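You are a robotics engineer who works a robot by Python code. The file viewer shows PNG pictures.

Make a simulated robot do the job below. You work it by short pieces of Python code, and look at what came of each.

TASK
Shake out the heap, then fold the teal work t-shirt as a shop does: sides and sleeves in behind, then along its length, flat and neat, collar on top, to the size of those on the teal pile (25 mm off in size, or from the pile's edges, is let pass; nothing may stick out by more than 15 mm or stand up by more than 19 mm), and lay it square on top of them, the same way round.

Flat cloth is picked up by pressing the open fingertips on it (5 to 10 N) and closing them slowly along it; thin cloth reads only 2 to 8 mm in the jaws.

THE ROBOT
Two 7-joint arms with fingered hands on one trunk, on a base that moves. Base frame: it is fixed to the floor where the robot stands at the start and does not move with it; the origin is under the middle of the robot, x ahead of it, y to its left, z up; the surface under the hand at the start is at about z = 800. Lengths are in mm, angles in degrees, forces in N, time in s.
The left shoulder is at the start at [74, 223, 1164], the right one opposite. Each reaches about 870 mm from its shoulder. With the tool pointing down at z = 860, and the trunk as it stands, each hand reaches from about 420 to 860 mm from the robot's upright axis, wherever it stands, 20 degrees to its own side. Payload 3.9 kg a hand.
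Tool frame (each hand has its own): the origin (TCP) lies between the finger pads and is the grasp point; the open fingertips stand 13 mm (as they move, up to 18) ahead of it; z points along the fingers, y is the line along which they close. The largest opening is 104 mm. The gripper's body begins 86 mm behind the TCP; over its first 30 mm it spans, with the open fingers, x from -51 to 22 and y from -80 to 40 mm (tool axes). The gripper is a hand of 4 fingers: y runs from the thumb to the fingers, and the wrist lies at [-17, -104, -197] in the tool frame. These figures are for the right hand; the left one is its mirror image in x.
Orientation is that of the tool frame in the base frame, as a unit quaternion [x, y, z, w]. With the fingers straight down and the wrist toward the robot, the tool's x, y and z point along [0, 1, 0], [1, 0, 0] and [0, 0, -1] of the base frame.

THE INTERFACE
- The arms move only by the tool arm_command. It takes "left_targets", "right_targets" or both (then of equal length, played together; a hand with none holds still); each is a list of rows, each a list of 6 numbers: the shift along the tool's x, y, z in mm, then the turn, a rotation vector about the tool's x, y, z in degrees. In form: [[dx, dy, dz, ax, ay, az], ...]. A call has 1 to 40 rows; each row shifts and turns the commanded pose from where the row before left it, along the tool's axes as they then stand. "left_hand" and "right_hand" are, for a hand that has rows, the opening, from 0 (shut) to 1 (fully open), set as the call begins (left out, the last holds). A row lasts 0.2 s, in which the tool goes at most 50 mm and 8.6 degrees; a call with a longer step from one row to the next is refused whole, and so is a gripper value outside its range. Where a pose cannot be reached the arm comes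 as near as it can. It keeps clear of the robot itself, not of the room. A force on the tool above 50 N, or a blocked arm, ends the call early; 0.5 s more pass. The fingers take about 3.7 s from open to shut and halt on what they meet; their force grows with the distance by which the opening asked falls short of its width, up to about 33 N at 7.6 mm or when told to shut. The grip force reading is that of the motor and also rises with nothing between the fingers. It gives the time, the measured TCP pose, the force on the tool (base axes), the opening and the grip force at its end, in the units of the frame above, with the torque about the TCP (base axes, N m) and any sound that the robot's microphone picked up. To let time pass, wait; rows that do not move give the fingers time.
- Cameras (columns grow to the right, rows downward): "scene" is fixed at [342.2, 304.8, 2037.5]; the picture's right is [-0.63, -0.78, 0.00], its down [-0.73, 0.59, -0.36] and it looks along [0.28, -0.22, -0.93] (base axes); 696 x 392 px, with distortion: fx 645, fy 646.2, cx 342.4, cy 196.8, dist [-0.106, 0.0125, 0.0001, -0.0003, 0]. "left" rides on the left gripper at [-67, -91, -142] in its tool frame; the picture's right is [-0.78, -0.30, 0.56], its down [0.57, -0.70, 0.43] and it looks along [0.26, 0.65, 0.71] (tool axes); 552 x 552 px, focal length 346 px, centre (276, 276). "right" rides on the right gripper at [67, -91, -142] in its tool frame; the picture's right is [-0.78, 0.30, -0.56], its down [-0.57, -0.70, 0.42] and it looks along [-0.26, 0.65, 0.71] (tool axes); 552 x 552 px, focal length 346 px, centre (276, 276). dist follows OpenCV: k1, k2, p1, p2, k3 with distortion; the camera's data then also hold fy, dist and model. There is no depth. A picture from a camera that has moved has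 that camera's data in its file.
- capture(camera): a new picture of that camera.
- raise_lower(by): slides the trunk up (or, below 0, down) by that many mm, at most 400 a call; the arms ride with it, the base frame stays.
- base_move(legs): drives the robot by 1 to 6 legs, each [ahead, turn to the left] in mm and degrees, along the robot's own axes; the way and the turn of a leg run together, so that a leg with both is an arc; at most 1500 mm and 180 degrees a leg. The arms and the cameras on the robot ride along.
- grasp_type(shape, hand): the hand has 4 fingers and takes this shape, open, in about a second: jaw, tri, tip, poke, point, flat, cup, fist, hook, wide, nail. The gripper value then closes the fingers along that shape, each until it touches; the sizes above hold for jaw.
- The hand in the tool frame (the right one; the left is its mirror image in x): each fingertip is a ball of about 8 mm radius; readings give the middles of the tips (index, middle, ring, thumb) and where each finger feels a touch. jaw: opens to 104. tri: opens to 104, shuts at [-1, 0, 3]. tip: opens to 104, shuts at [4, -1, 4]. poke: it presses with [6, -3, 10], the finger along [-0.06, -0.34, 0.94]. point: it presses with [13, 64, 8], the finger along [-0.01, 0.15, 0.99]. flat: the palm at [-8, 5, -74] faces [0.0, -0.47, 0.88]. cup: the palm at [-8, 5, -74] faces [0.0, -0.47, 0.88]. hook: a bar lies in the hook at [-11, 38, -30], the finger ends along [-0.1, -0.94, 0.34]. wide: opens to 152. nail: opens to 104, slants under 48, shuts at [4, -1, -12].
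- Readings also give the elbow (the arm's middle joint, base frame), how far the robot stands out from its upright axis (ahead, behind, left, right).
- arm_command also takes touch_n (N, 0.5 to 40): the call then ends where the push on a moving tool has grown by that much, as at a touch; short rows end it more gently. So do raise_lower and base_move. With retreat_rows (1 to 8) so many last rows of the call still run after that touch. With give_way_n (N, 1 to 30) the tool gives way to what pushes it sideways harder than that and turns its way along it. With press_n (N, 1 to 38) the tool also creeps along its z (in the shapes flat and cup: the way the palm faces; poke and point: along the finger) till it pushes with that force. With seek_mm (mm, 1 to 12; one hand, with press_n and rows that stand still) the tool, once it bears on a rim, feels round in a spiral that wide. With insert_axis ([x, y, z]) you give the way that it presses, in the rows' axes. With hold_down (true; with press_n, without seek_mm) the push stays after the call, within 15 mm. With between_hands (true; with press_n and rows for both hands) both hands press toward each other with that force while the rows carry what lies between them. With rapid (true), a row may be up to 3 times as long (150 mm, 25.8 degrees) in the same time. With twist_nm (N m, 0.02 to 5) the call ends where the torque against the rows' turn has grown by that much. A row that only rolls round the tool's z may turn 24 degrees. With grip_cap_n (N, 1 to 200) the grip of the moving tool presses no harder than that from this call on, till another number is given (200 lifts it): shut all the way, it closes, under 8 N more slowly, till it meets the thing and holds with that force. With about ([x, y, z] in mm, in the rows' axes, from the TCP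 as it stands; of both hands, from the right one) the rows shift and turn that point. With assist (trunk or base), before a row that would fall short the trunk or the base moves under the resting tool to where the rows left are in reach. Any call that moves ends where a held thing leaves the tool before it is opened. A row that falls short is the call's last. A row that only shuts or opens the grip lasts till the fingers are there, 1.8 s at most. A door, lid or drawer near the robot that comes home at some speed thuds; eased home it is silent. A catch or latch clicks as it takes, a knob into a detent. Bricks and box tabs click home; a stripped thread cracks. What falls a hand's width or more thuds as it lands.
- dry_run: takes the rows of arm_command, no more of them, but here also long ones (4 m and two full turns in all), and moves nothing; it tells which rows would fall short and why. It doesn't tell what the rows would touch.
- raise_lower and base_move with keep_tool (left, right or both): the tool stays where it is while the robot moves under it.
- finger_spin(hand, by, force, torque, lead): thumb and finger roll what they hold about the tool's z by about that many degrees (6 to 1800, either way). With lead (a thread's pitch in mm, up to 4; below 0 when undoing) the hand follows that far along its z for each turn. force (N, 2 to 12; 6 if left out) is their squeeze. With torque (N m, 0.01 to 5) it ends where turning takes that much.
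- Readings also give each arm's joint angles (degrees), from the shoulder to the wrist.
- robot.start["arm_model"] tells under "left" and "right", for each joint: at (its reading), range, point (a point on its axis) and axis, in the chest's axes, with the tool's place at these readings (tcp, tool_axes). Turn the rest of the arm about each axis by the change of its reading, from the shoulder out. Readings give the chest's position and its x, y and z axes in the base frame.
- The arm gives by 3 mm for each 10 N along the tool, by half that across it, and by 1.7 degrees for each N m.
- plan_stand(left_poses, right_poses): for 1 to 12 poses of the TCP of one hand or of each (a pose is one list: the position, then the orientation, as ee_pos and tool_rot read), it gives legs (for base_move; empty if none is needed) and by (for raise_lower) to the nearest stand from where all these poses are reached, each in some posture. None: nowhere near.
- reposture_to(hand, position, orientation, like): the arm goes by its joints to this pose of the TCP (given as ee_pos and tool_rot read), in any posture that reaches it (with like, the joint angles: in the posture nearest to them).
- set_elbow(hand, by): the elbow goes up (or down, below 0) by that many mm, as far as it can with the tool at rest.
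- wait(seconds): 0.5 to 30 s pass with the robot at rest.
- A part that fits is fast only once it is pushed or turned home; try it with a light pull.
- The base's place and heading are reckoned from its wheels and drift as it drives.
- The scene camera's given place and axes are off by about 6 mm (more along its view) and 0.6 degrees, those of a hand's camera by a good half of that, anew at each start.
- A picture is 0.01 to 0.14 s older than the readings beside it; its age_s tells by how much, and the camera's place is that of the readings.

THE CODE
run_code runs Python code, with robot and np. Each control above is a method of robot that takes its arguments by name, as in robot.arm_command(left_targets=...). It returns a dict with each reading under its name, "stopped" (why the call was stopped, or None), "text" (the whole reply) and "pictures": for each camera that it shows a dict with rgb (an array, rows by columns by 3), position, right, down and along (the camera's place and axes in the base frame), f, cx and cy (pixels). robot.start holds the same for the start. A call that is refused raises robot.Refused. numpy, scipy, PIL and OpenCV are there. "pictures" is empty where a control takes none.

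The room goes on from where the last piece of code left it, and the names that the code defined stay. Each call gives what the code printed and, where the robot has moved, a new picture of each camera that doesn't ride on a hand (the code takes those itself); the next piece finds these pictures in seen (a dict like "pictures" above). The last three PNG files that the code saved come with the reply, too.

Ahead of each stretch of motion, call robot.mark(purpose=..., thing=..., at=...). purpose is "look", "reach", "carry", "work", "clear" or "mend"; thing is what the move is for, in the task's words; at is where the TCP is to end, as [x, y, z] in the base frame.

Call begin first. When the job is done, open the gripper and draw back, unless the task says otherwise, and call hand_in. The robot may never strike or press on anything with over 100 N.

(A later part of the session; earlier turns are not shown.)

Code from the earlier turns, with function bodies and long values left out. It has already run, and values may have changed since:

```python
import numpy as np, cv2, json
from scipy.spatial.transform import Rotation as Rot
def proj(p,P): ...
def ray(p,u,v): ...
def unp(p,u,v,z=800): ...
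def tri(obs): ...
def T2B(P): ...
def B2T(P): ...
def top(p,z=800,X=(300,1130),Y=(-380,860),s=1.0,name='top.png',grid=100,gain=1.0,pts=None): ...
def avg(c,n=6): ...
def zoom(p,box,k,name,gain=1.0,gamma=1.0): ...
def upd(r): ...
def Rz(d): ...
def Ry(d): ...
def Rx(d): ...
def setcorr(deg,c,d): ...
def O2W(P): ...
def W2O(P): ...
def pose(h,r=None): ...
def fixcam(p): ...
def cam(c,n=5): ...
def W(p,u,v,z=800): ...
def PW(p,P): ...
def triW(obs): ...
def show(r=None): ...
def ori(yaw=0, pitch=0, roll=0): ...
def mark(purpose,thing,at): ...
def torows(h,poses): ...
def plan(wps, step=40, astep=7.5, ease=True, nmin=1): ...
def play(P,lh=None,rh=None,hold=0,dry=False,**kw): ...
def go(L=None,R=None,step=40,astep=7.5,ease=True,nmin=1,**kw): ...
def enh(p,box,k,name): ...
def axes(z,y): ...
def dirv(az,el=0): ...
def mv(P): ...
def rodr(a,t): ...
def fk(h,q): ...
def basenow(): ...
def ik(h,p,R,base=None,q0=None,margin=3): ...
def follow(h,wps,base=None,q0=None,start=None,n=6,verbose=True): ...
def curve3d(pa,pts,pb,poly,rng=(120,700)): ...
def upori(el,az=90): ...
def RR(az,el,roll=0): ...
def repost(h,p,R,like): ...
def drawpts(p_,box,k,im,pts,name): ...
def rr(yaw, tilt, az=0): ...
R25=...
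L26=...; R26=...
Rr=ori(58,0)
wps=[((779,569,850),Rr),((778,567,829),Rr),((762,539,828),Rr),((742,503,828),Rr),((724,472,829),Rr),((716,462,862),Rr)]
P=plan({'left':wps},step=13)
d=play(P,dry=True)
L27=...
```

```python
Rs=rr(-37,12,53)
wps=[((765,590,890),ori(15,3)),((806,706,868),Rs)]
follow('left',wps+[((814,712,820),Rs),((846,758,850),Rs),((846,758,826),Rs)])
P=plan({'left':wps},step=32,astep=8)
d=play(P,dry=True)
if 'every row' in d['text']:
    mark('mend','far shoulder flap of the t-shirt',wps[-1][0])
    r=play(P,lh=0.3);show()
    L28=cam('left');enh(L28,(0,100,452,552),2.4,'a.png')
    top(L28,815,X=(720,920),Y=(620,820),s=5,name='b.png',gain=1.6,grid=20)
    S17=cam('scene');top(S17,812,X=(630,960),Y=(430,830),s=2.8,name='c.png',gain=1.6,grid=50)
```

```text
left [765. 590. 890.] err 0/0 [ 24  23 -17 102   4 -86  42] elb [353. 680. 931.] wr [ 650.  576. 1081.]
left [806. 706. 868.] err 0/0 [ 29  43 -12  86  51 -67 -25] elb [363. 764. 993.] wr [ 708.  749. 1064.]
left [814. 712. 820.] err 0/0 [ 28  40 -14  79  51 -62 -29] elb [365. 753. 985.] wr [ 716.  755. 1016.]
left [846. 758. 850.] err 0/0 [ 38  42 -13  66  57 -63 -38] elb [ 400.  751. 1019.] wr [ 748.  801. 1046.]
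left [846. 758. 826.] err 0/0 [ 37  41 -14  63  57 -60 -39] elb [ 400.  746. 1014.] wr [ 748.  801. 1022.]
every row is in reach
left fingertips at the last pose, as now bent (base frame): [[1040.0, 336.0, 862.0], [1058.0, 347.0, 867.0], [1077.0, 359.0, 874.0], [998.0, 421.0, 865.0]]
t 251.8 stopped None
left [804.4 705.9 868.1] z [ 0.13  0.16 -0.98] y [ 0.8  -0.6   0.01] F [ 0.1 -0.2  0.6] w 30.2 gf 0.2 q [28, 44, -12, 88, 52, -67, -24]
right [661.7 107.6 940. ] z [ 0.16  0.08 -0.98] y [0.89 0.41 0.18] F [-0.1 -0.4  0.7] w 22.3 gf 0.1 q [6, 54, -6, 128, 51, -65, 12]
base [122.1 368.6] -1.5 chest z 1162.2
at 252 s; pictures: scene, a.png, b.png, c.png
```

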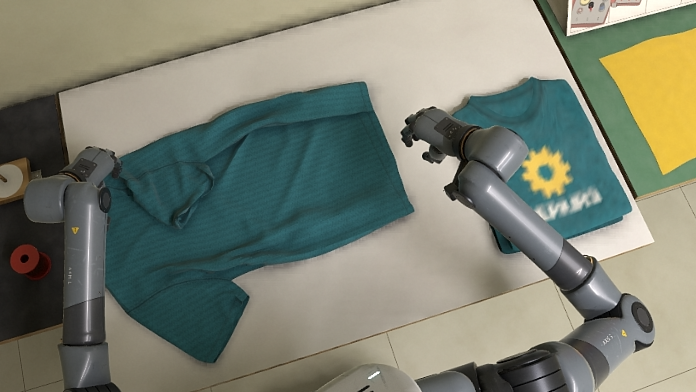

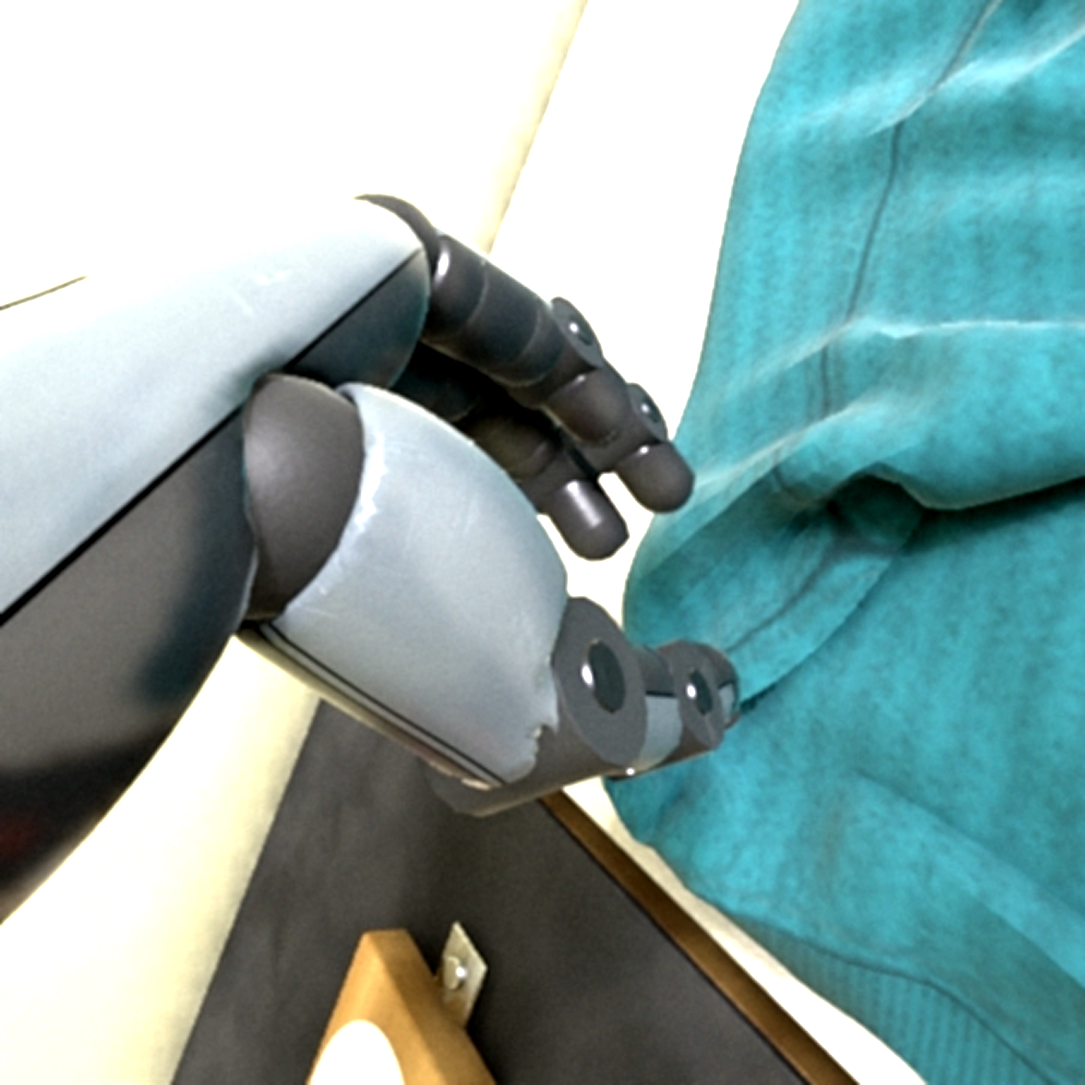

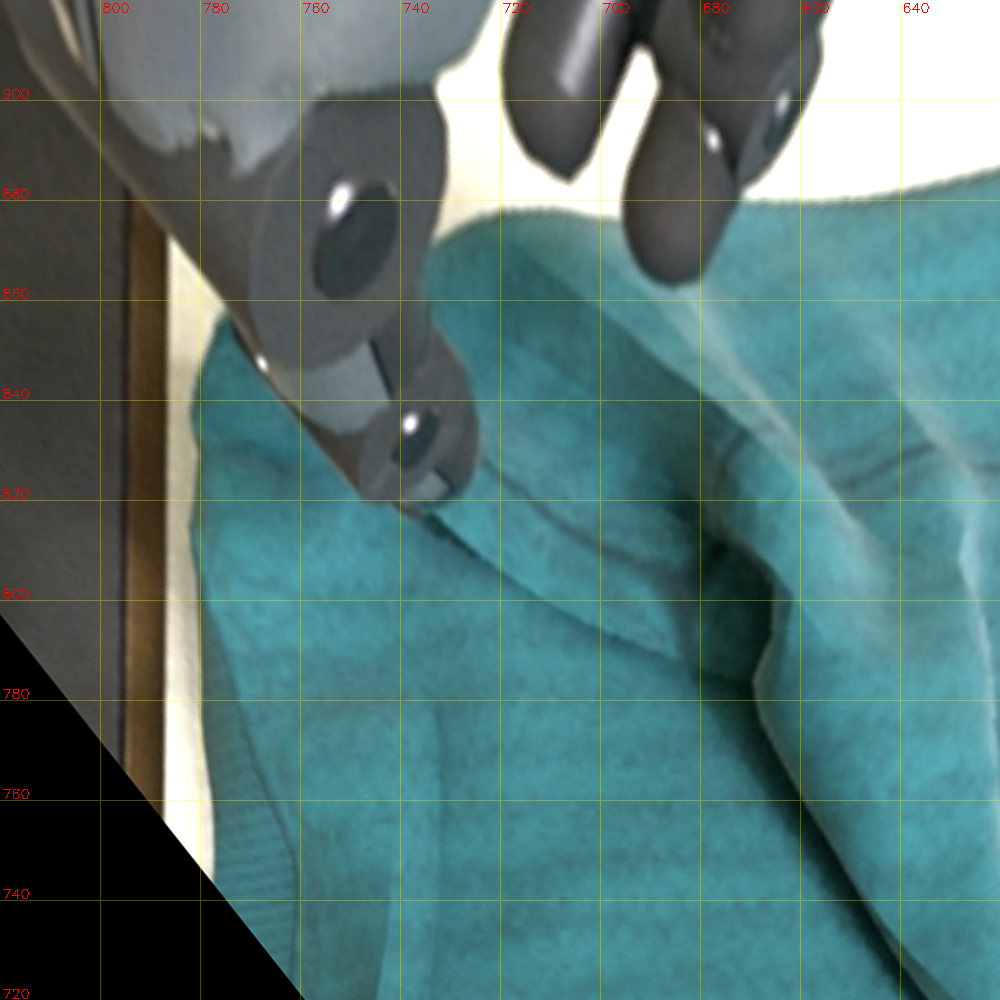

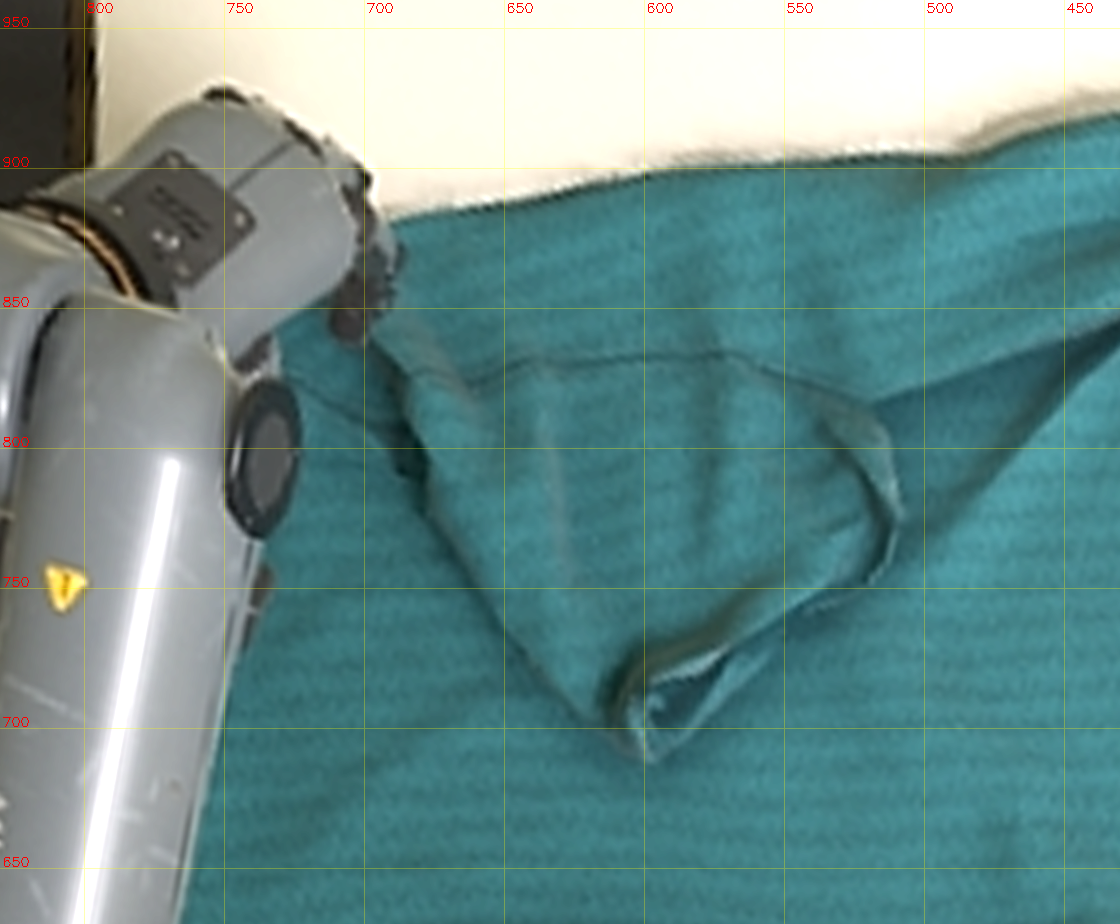

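```python
T=np.array([815,716,819.])
mark('mend','far shoulder flap of the t-shirt',T)
r=go(L=[((813,714,842),Rs),(T,Rs)],step=15,touch_n=1.5);show()
r=upd(robot.arm_command(left_targets=[[0]*6]*1,left_hand=0.0));show()
print(r['left_fingertips'])
r=go(L=[((819,721,838),Rs),((833,739,848),Rs)],step=10);show()
L29=cam('left');enh(L29,(100,100,552,552),2.4,'a.png')
top(L29,815,X=(720,920),Y=(620,820),s=5,name='b.png',gain=1.6,grid=20);
```

```text
t 254.4 stopped None
left [814.2 717.2 819.2] z [ 0.12  0.17 -0.98] y [ 0.8  -0.6  -0.01] F [0.  0.  0.6] w 30.2 gf 0.1 q [28, 42, -14, 79, 52, -61, -29]
right [661.7 107.6 940. ] z [ 0.16  0.08 -0.98] y [0.89 0.41 0.18] F [-0.  -0.2  0.6] w 22.3 gf 0.0 q [6, 54, -6, 128, 51, -65, 12]
base [122.1 368.6] -1.5 chest z 1162.2
t 256.1 stopped None
left [814.2 717.1 819. ] z [ 0.12  0.17 -0.98] y [ 0.8  -0.6  -0.01] F [ 0.3 -0.1  0.5] w 0.0 gf 3.6 q [28, 42, -14, 79, 52, -61, -29]
right [661.6 107.6 940. ] z [ 0.16  0.08 -0.98] y [0.89 0.41 0.18] F [-0.1 -0.1  0.6] w 22.3 gf 0.1 q [6, 54, -6, 128, 51, -65, 12]
base [122.1 368.6] -1.5 chest z 1162.2
[[-6.7, 2.8, 4.1], [10.9, 1.4, 4.2], [28.9, 1.2, 1.0], [0.1, -8.6, 3.7]]
t 257.9 stopped None
left [832.9 738.7 848. ] z [ 0.12  0.17 -0.98] y [ 0.8 -0.6  0. ] F [ 0.2 -0.1  0.5] w 0.0 gf 2.9 q [34, 43, -13, 74, 55, -63, -32]
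right [661.6 107.7 940. ] z [ 0.16  0.08 -0.98] y [0.89 0.41 0.18] F [-0.1 -0.3  0.7] w 22.3 gf 0.0 q [6, 54, -6, 128, 51, -65, 12]
base [122.1 368.6] -1.5 chest z 1162.2
at 259 s; pictures: scene, a.png, b.png
```

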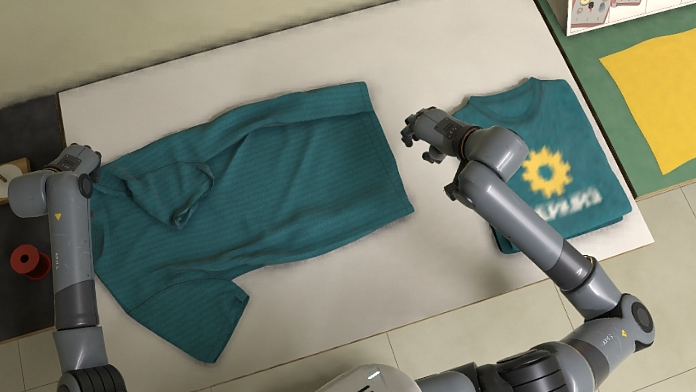

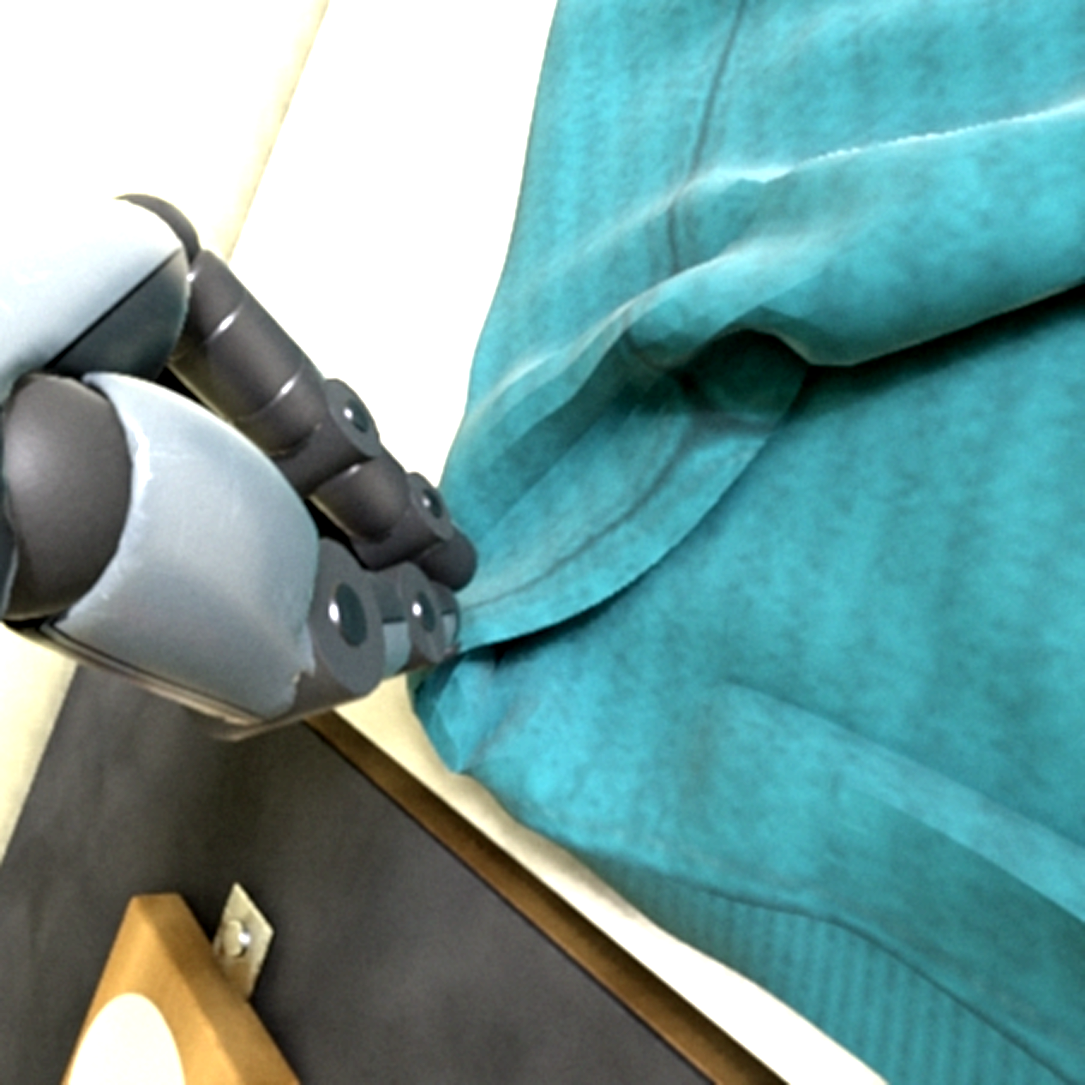

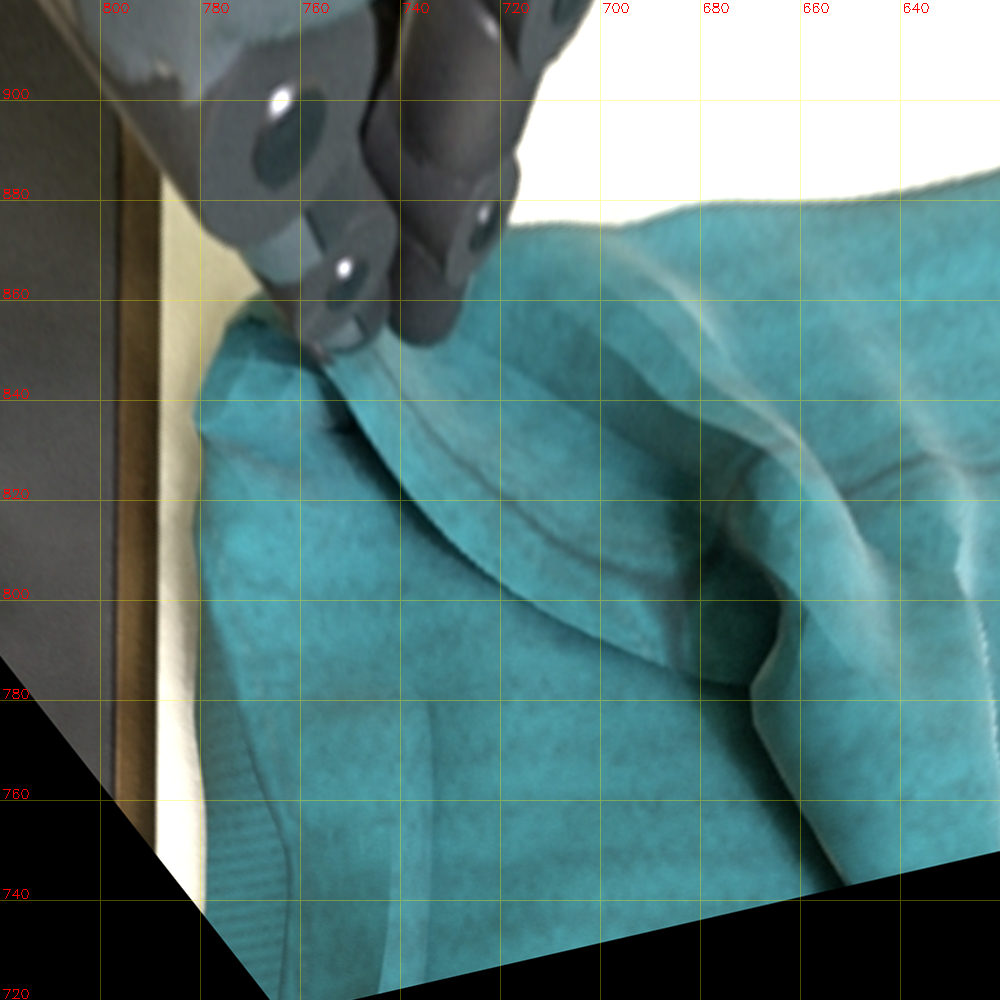

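```python
T=np.array([815,716,808.])
mark('mend','far shoulder flap of the t-shirt',T)
r=go(L=[((816,717,838),Rs)],step=6,lh=0.3)
r=go(L=[((815,716,822),Rs),(T,Rs)],step=5,ease=False,touch_n=1.3);show()
print(r['left_fingertips']);print([l for l in r['text'].split('\n') if 'touch' in l or 'feel' in l])
L30=cam('left');enh(L30,(200,200,480,480),4,'a.png');
```

```text
STOP stopped in row 7 (left hand): the force on the tool changed by as much as was asked; the commanded pose now lies on the row's line, as far along as the tool got
t 263.0 stopped stopped in row 7 (left hand): the force on the tool changed by as much as was asked; the commanded pose now lies on the row's line, as far along as the tool got
left [814.5 716.4 814.4] z [ 0.13  0.16 -0.98] y [ 0.8 -0.6  0. ] F [-0.1 -0.1  1.3] w 30.0 gf 0.1 q [28, 41, -14, 79, 52, -60, -29]
right [661.6 107.6 939.9] z [ 0.16  0.08 -0.98] y [0.89 0.41 0.18] F [-0.  -0.4  0.4] w 22.3 gf 0.0 q [6, 54, -6, 128, 51, -65, 12]
base [122.1 368.6] -1.5 chest z 1162.2
[[-8.8, 23.5, 4.2], [10.8, 22.8, 4.2], [32.2, 24.8, 0.3], [-0.6, -25.3, 2.9]]
[]
at 263 s; pictures: scene, a.png
```

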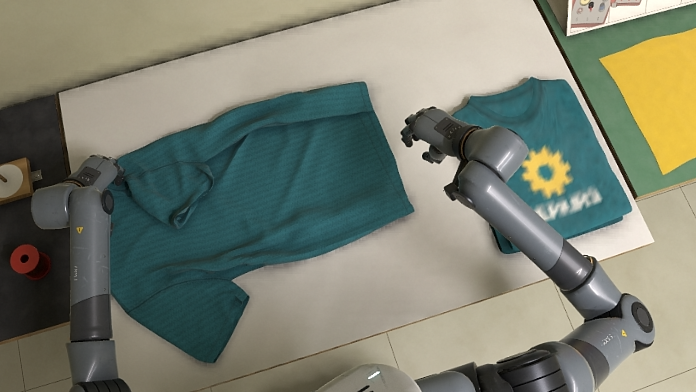

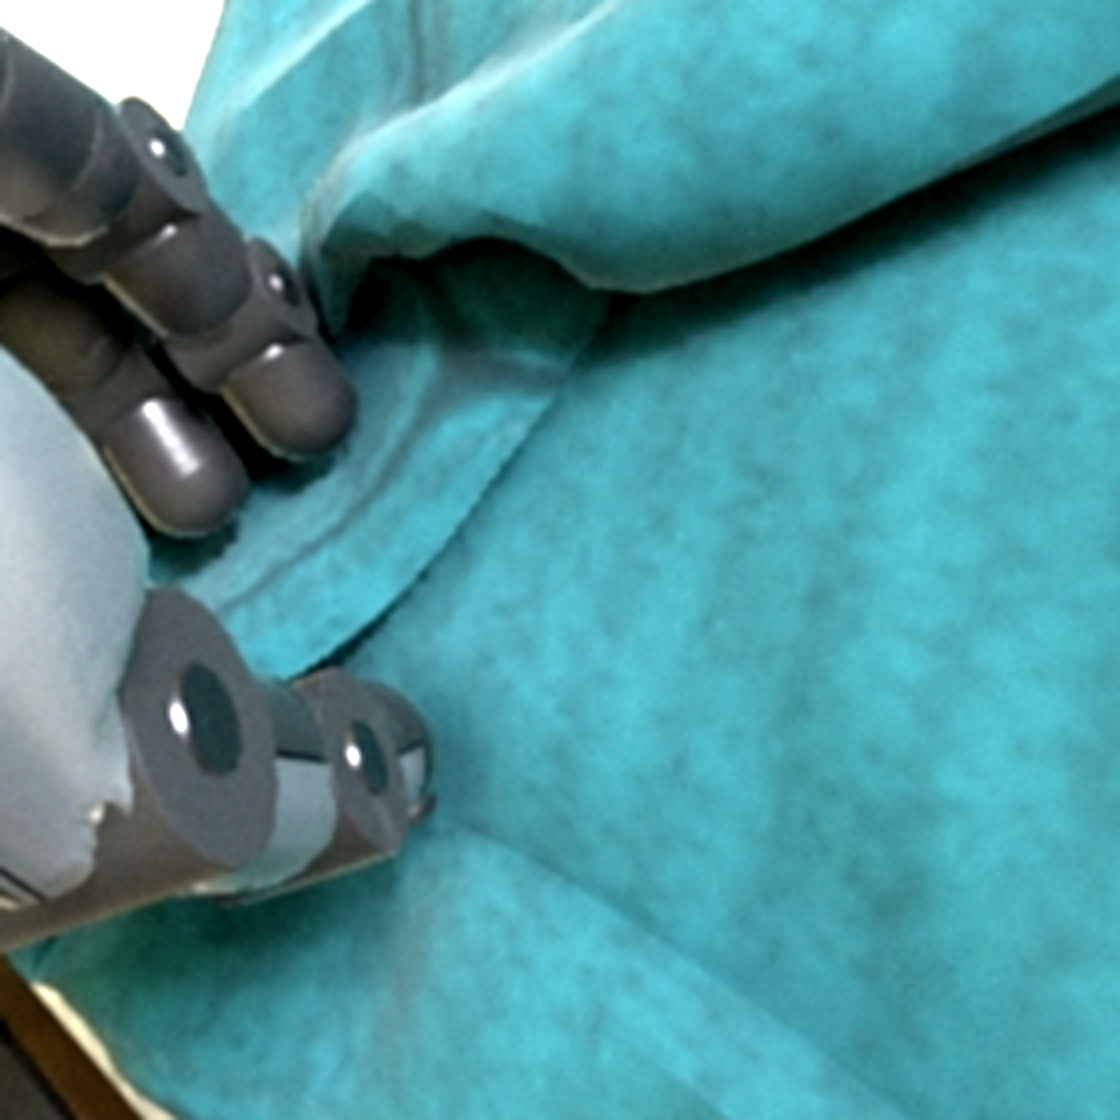

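```python
r=upd(robot.arm_command(left_targets=[[0]*6]*1,left_hand=0.0));show()
print(r['left_fingertips'])
L31=cam('left');enh(L31,(200,200,480,480),4,'b.png')
if r['left_grip_force']>15:
    r=go(L=[((818,720,832),Rs),((829,734,844),Rs)],step=10);show()
    L32=cam('left');enh(L32,(100,100,552,552),2.4,'a.png')
```

```text
t 265.5 stopped None
left [814.6 716.6 814.4] z [ 0.13  0.16 -0.98] y [ 0.8 -0.6  0. ] F [0.4 0.1 0.6] w 0.0 gf 32.8 q [28, 41, -14, 79, 52, -60, -29]
right [661.6 107.6 940. ] z [ 0.16  0.08 -0.98] y [0.89 0.41 0.18] F [-0.1 -0.2  0.6] w 22.3 gf 0.0 q [6, 54, -6, 128, 51, -65, 12]
base [122.1 368.6] -1.5 chest z 1162.2
[[-7.1, 1.3, 4.3], [11.0, 4.1, 4.4], [29.4, -0.4, 0.0], [3.0, -2.0, 2.1]]
t 268.7 stopped None
left [829.2 733.7 844.2] z [ 0.13  0.16 -0.98] y [ 0.79 -0.61  0.  ] F [-0.1  0.1  0.5] w 0.0 gf 3.4 q [33, 43, -14, 75, 55, -63, -32]
right [661.6 107.6 940. ] z [ 0.16  0.08 -0.98] y [0.89 0.41 0.18] F [-0.  -0.4  0.5] w 22.3 gf 0.0 q [6, 54, -6, 128, 51, -65, 12]
base [122.1 368.6] -1.5 chest z 1162.2
at 269 s; pictures: scene, b.png, a.png
```

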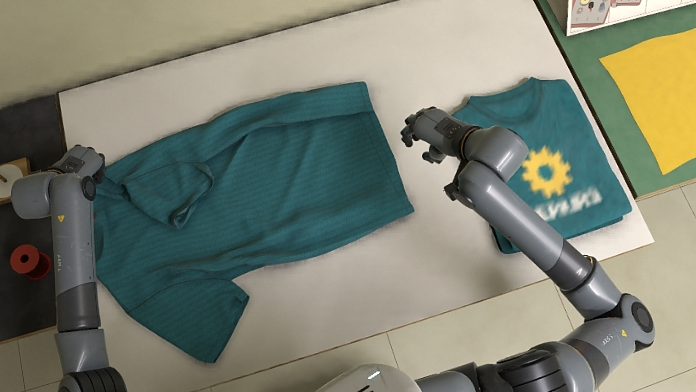

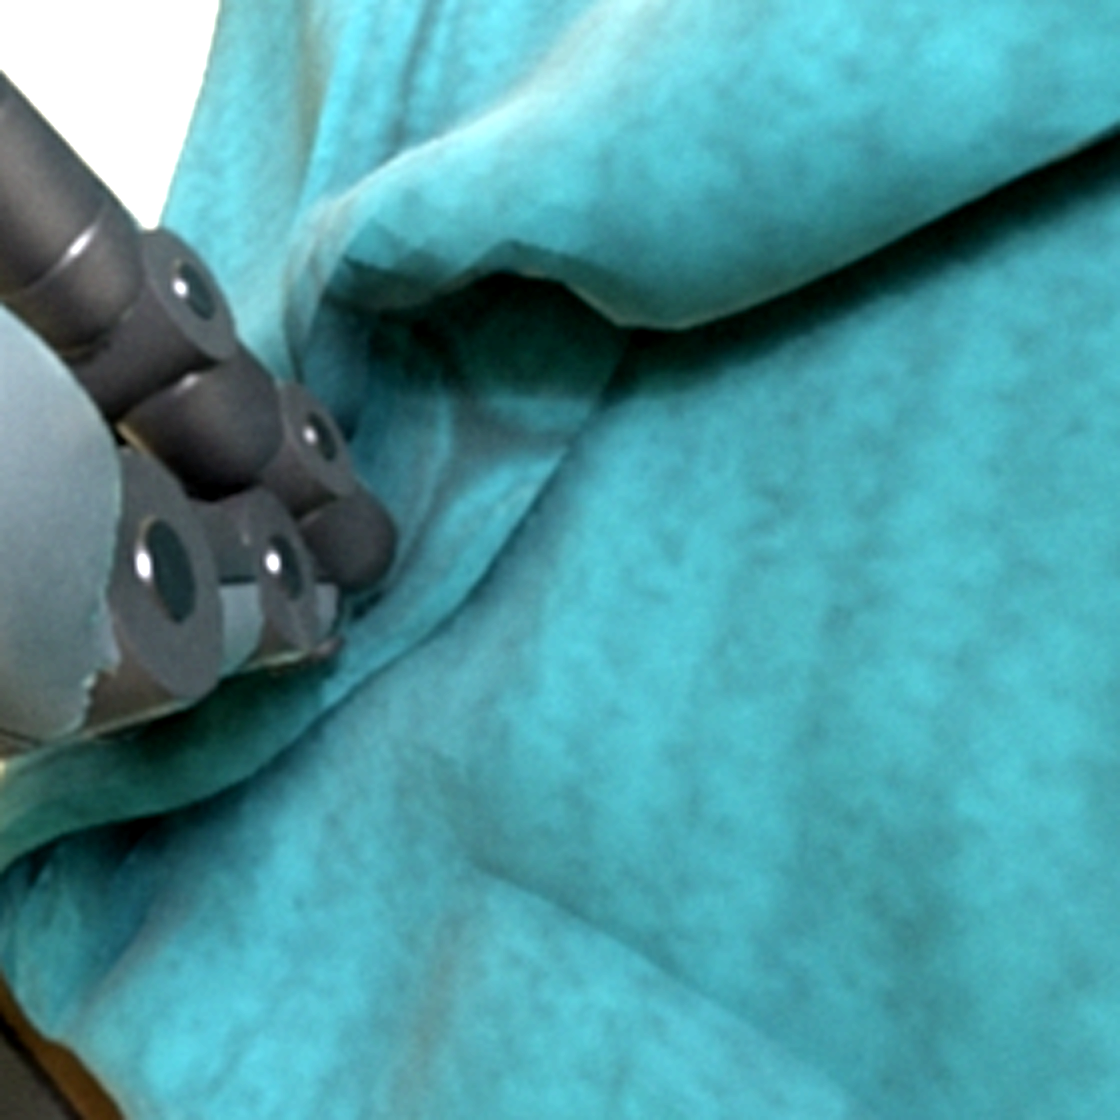

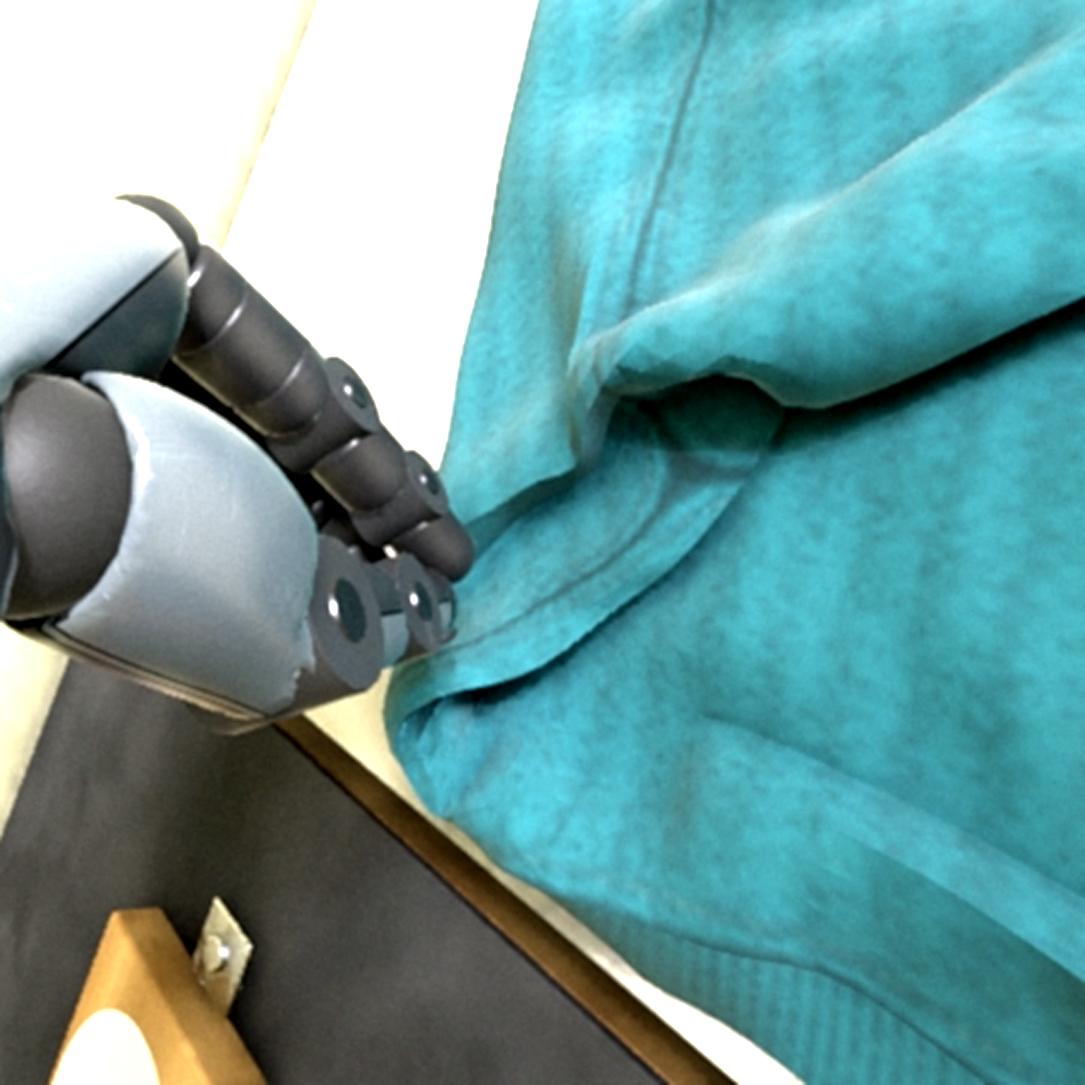

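```python
top(L32,812,X=(760,900),Y=(660,810),s=7,name='b.png',gain=1.7,grid=20)
top(L31,812,X=(760,900),Y=(660,810),s=7,name='a.png',gain=1.7,grid=20)
print(B2T(L32['position']),B2T(L31['position']),B2T(L27['position']))
enh(L27,(140,120,260,210),8,'c.png');
```

```text
[698.7750936  714.09198257 969.4       ] [684.46885689 695.71396334 939.3       ] [ 724.42537206  349.7551697  1003.8       ]
at 269 s; pictures: b.png, a.png, c.png
```

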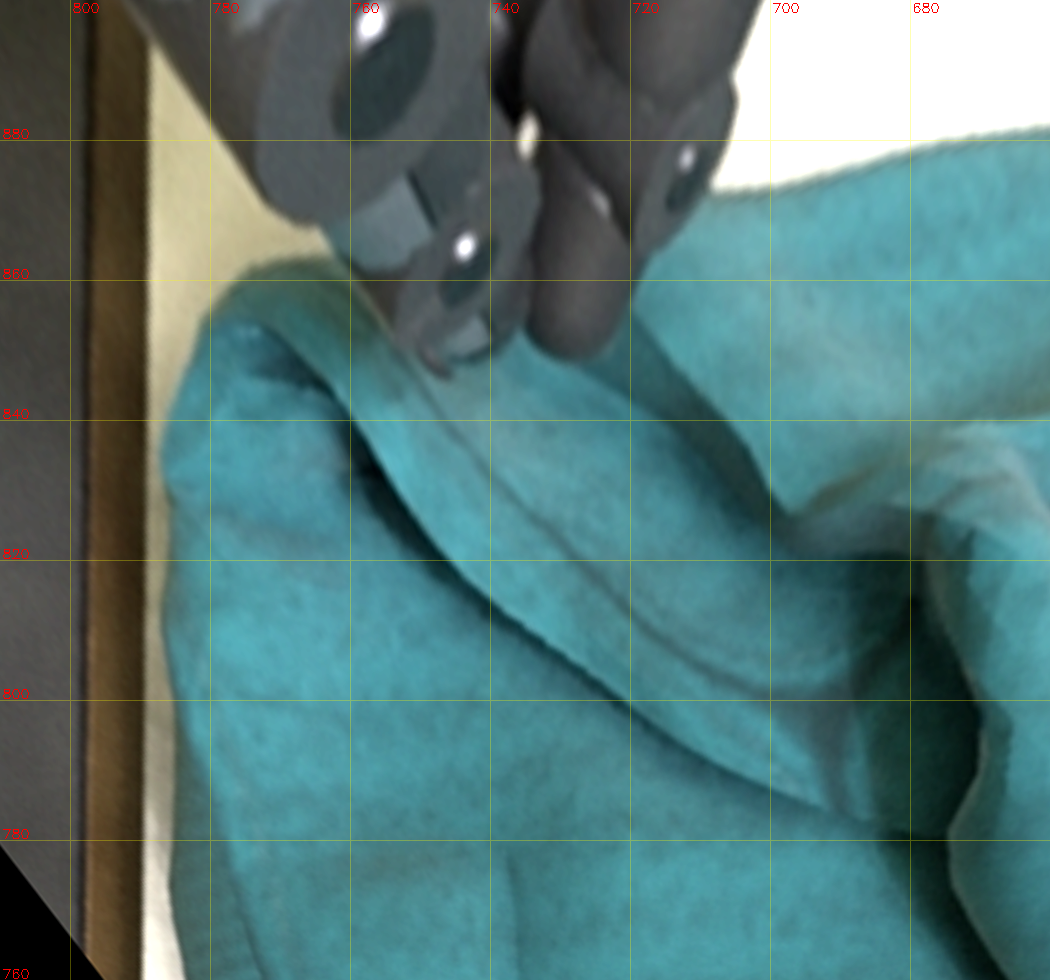

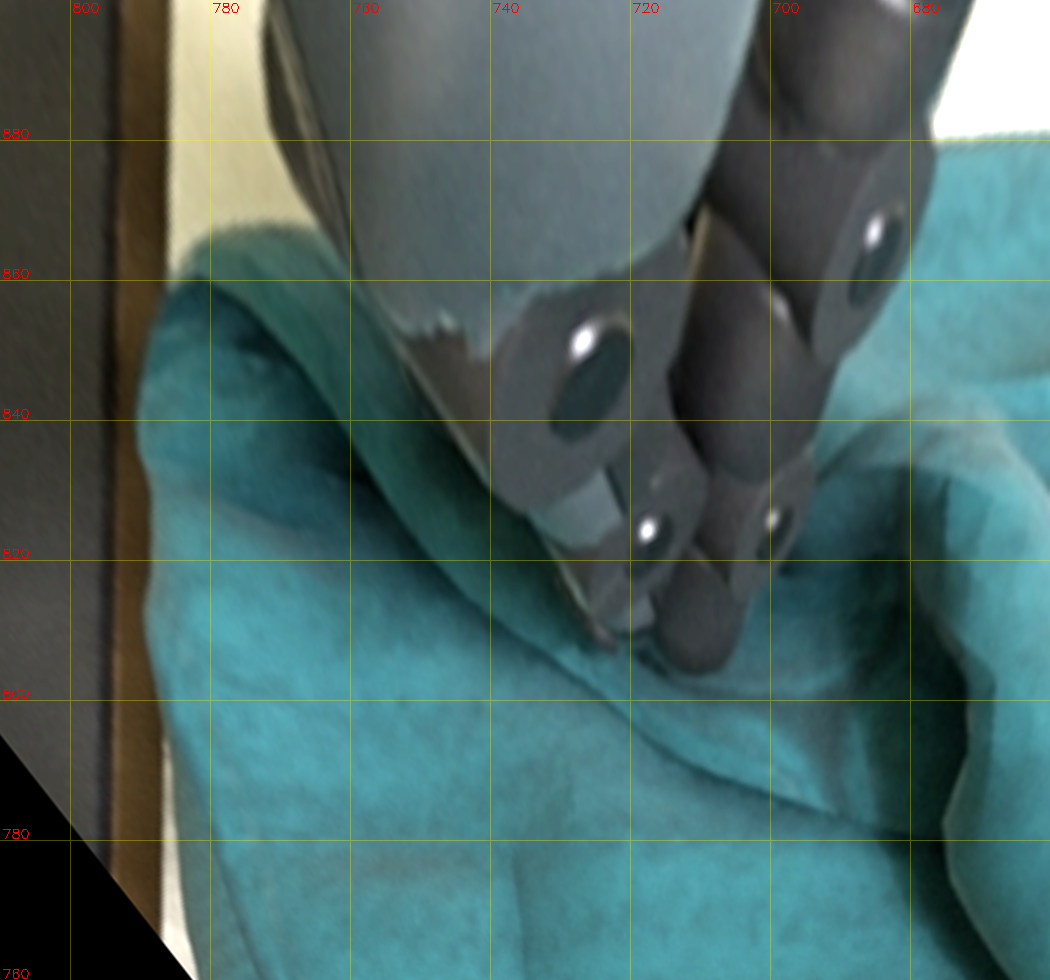

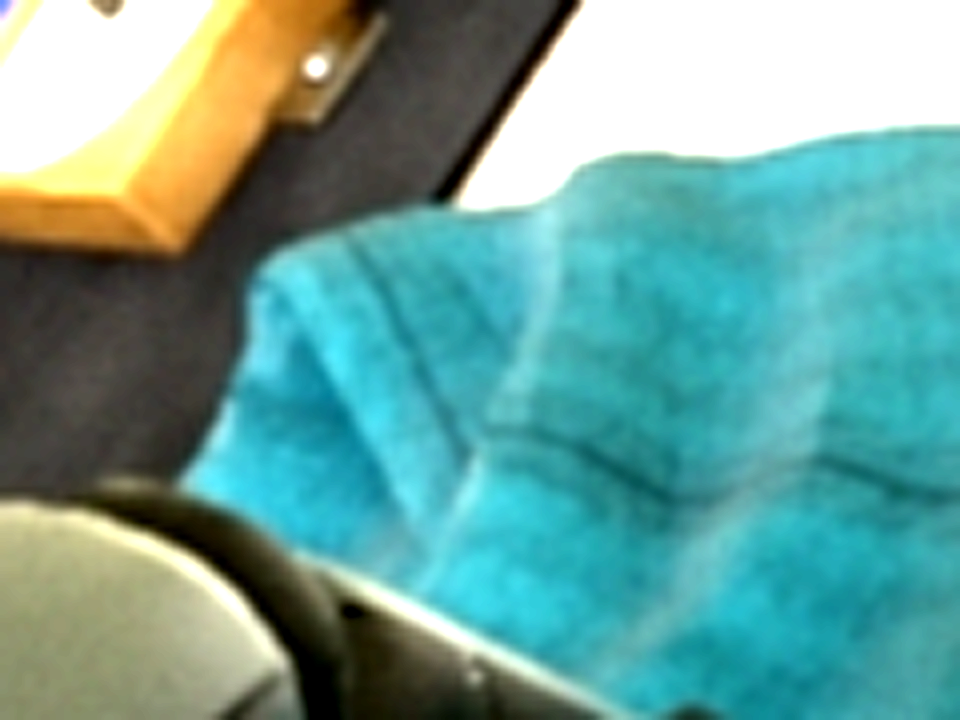

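```python
Rs2=Rot.from_rotvec(np.radians(12)*np.cross([0,0,-1.],dirv(53))).as_matrix()@ori(-37,9)
T=np.array([817,731,808.])
mark('mend','far shoulder flap of the t-shirt',T)
r=go(L=[((819,731,838),Rs2)],step=3,astep=2.5,lh=0.3)
r=go(L=[((817,731,824),Rs2),(T,Rs2)],step=5,ease=False,touch_n=1.0);show()
p,R=pose('left');print([(p+R@np.array(t)).round(1) for t in r['left_fingertips']])
L33=cam('left');enh(L33,(200,200,480,480),4,'a.png');
```

```text
STOP stopped in row 3 (left hand): the force on the tool changed by as much as was asked; the commanded pose now lies on the row's line, as far along as the tool got
t 271.4 stopped stopped in row 3 (left hand): the force on the tool changed by as much as was asked; the commanded pose now lies on the row's line, as far along as the tool got
left [817.6 730.5 832. ] z [ 0.25  0.07 -0.97] y [ 0.77 -0.62  0.15] F [-0.1 -0.3  0.4] w 31.5 gf 0.0 q [24, 42, -8, 81, 59, -56, -37]
right [661.6 107.6 940. ] z [ 0.16  0.08 -0.98] y [0.89 0.41 0.18] F [ 0.1 -0.4  0.7] w 22.3 gf 0.1 q [6, 54, -6, 128, 51, -65, 12]
base [122.1 368.6] -1.5 chest z 1162.2
[array([831.1, 709.5, 830. ]), array([842.4, 725.3, 833.7]), array([853.8, 739.3, 841.3]), array([800.4, 745.5, 825.2])]
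at 271 s; pictures: scene, a.png
```

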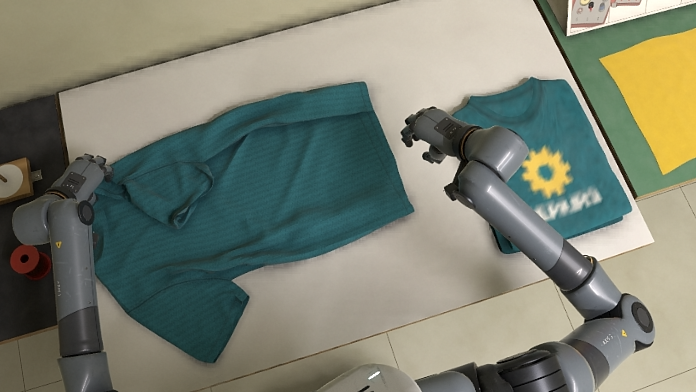

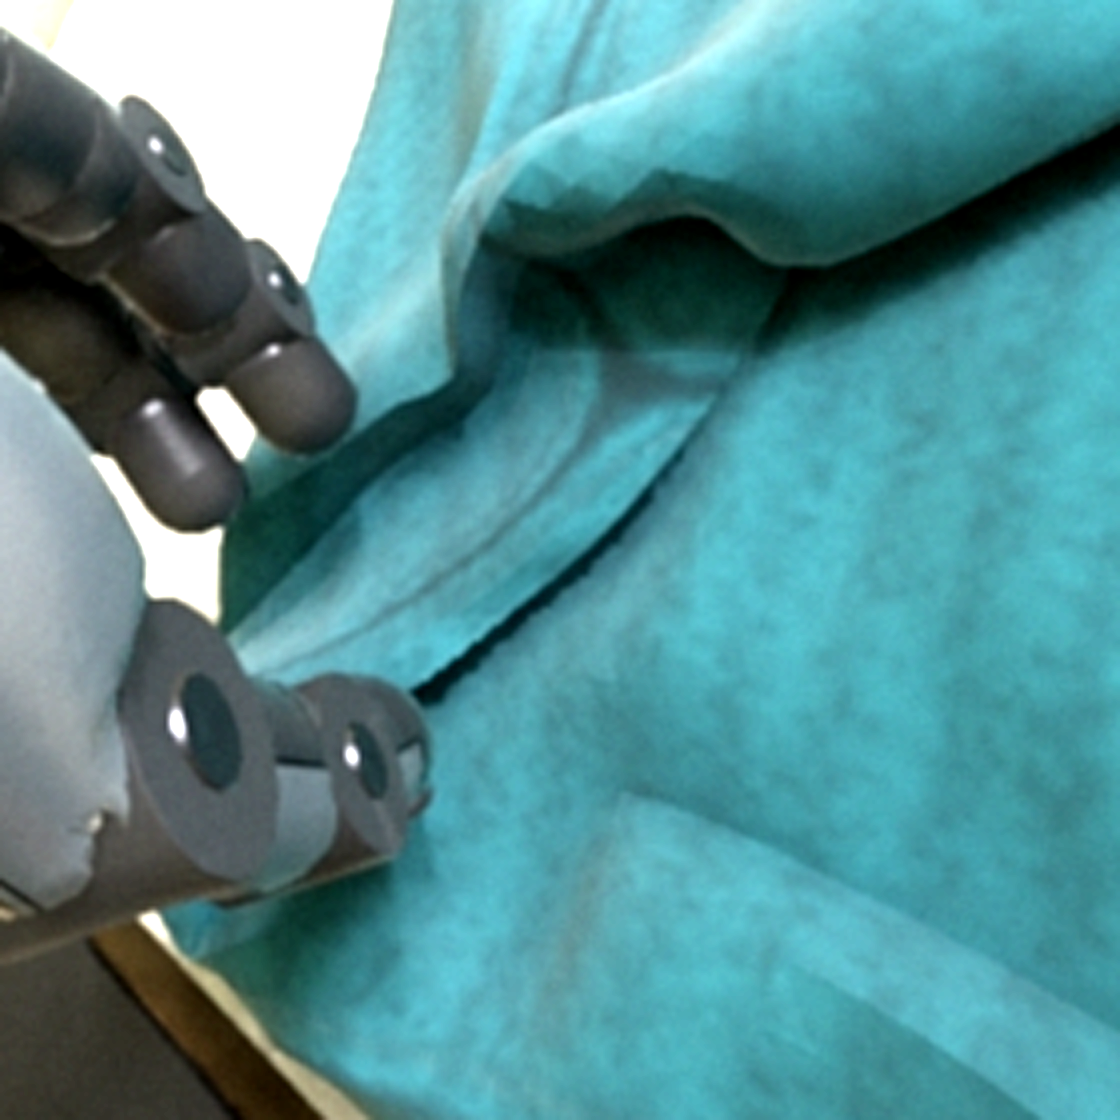

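```python
r=go(L=[((817,731,814.6),Rs2)],step=5,ease=False,touch_n=1.8);show()
p,R=pose('left');print([(p+R@np.array(t)).round(1) for t in r['left_fingertips']])
L33=cam('left');enh(L33,(200,200,480,480),4,'b.png')
dd=dirv(-37)
r=play({'left':[(p+dd*s+[0,0,-s*0.12],R) for s in (2,4.5,7,9.5,11,11)]},lh=0.0);show()
print(r['left_fingertips'])
L34=cam('left');enh(L34,(200,200,480,480),4,'a.png');
```

```text
t 272.6 stopped None
left [817.1 732.3 814.4] z [ 0.25  0.07 -0.97] y [ 0.77 -0.62  0.15] F [-0.2 -0.3  0.9] w 31.5 gf 0.0 q [24, 42, -9, 79, 60, -54, -38]
right [661.6 107.6 940. ] z [ 0.16  0.08 -0.98] y [0.89 0.41 0.18] F [-0.2 -0.4  0.6] w 22.3 gf 0.1 q [6, 54, -6, 128, 51, -65, 12]
base [122.1 368.6] -1.5 chest z 1162.2
[array([830.6, 711.3, 812.4]), array([841.9, 727.1, 816.1]), array([853.3, 741.2, 823.7]), array([800. , 747.4, 807.6])]
t 274.5 stopped None
left [825.9 724.6 812.7] z [ 0.24  0.07 -0.97] y [ 0.77 -0.62  0.15] F [-0.2  0.   1.6] w 0.0 gf 33.4 q [26, 41, -10, 77, 59, -54, -38]
right [661.7 107.4 940. ] z [ 0.16  0.08 -0.98] y [0.89 0.41 0.18] F [ 0.  -0.3  0.6] w 22.3 gf 0.1 q [6, 54, -6, 128, 51, -65, 12]
base [122.1 368.6] -1.5 chest z 1162.2
[[-6.5, 3.3, 3.9], [10.9, 3.7, 4.2], [29.1, -0.3, 0.7], [2.7, -9.1, 3.3]]
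at 275 s; pictures: scene, b.png, a.png
```

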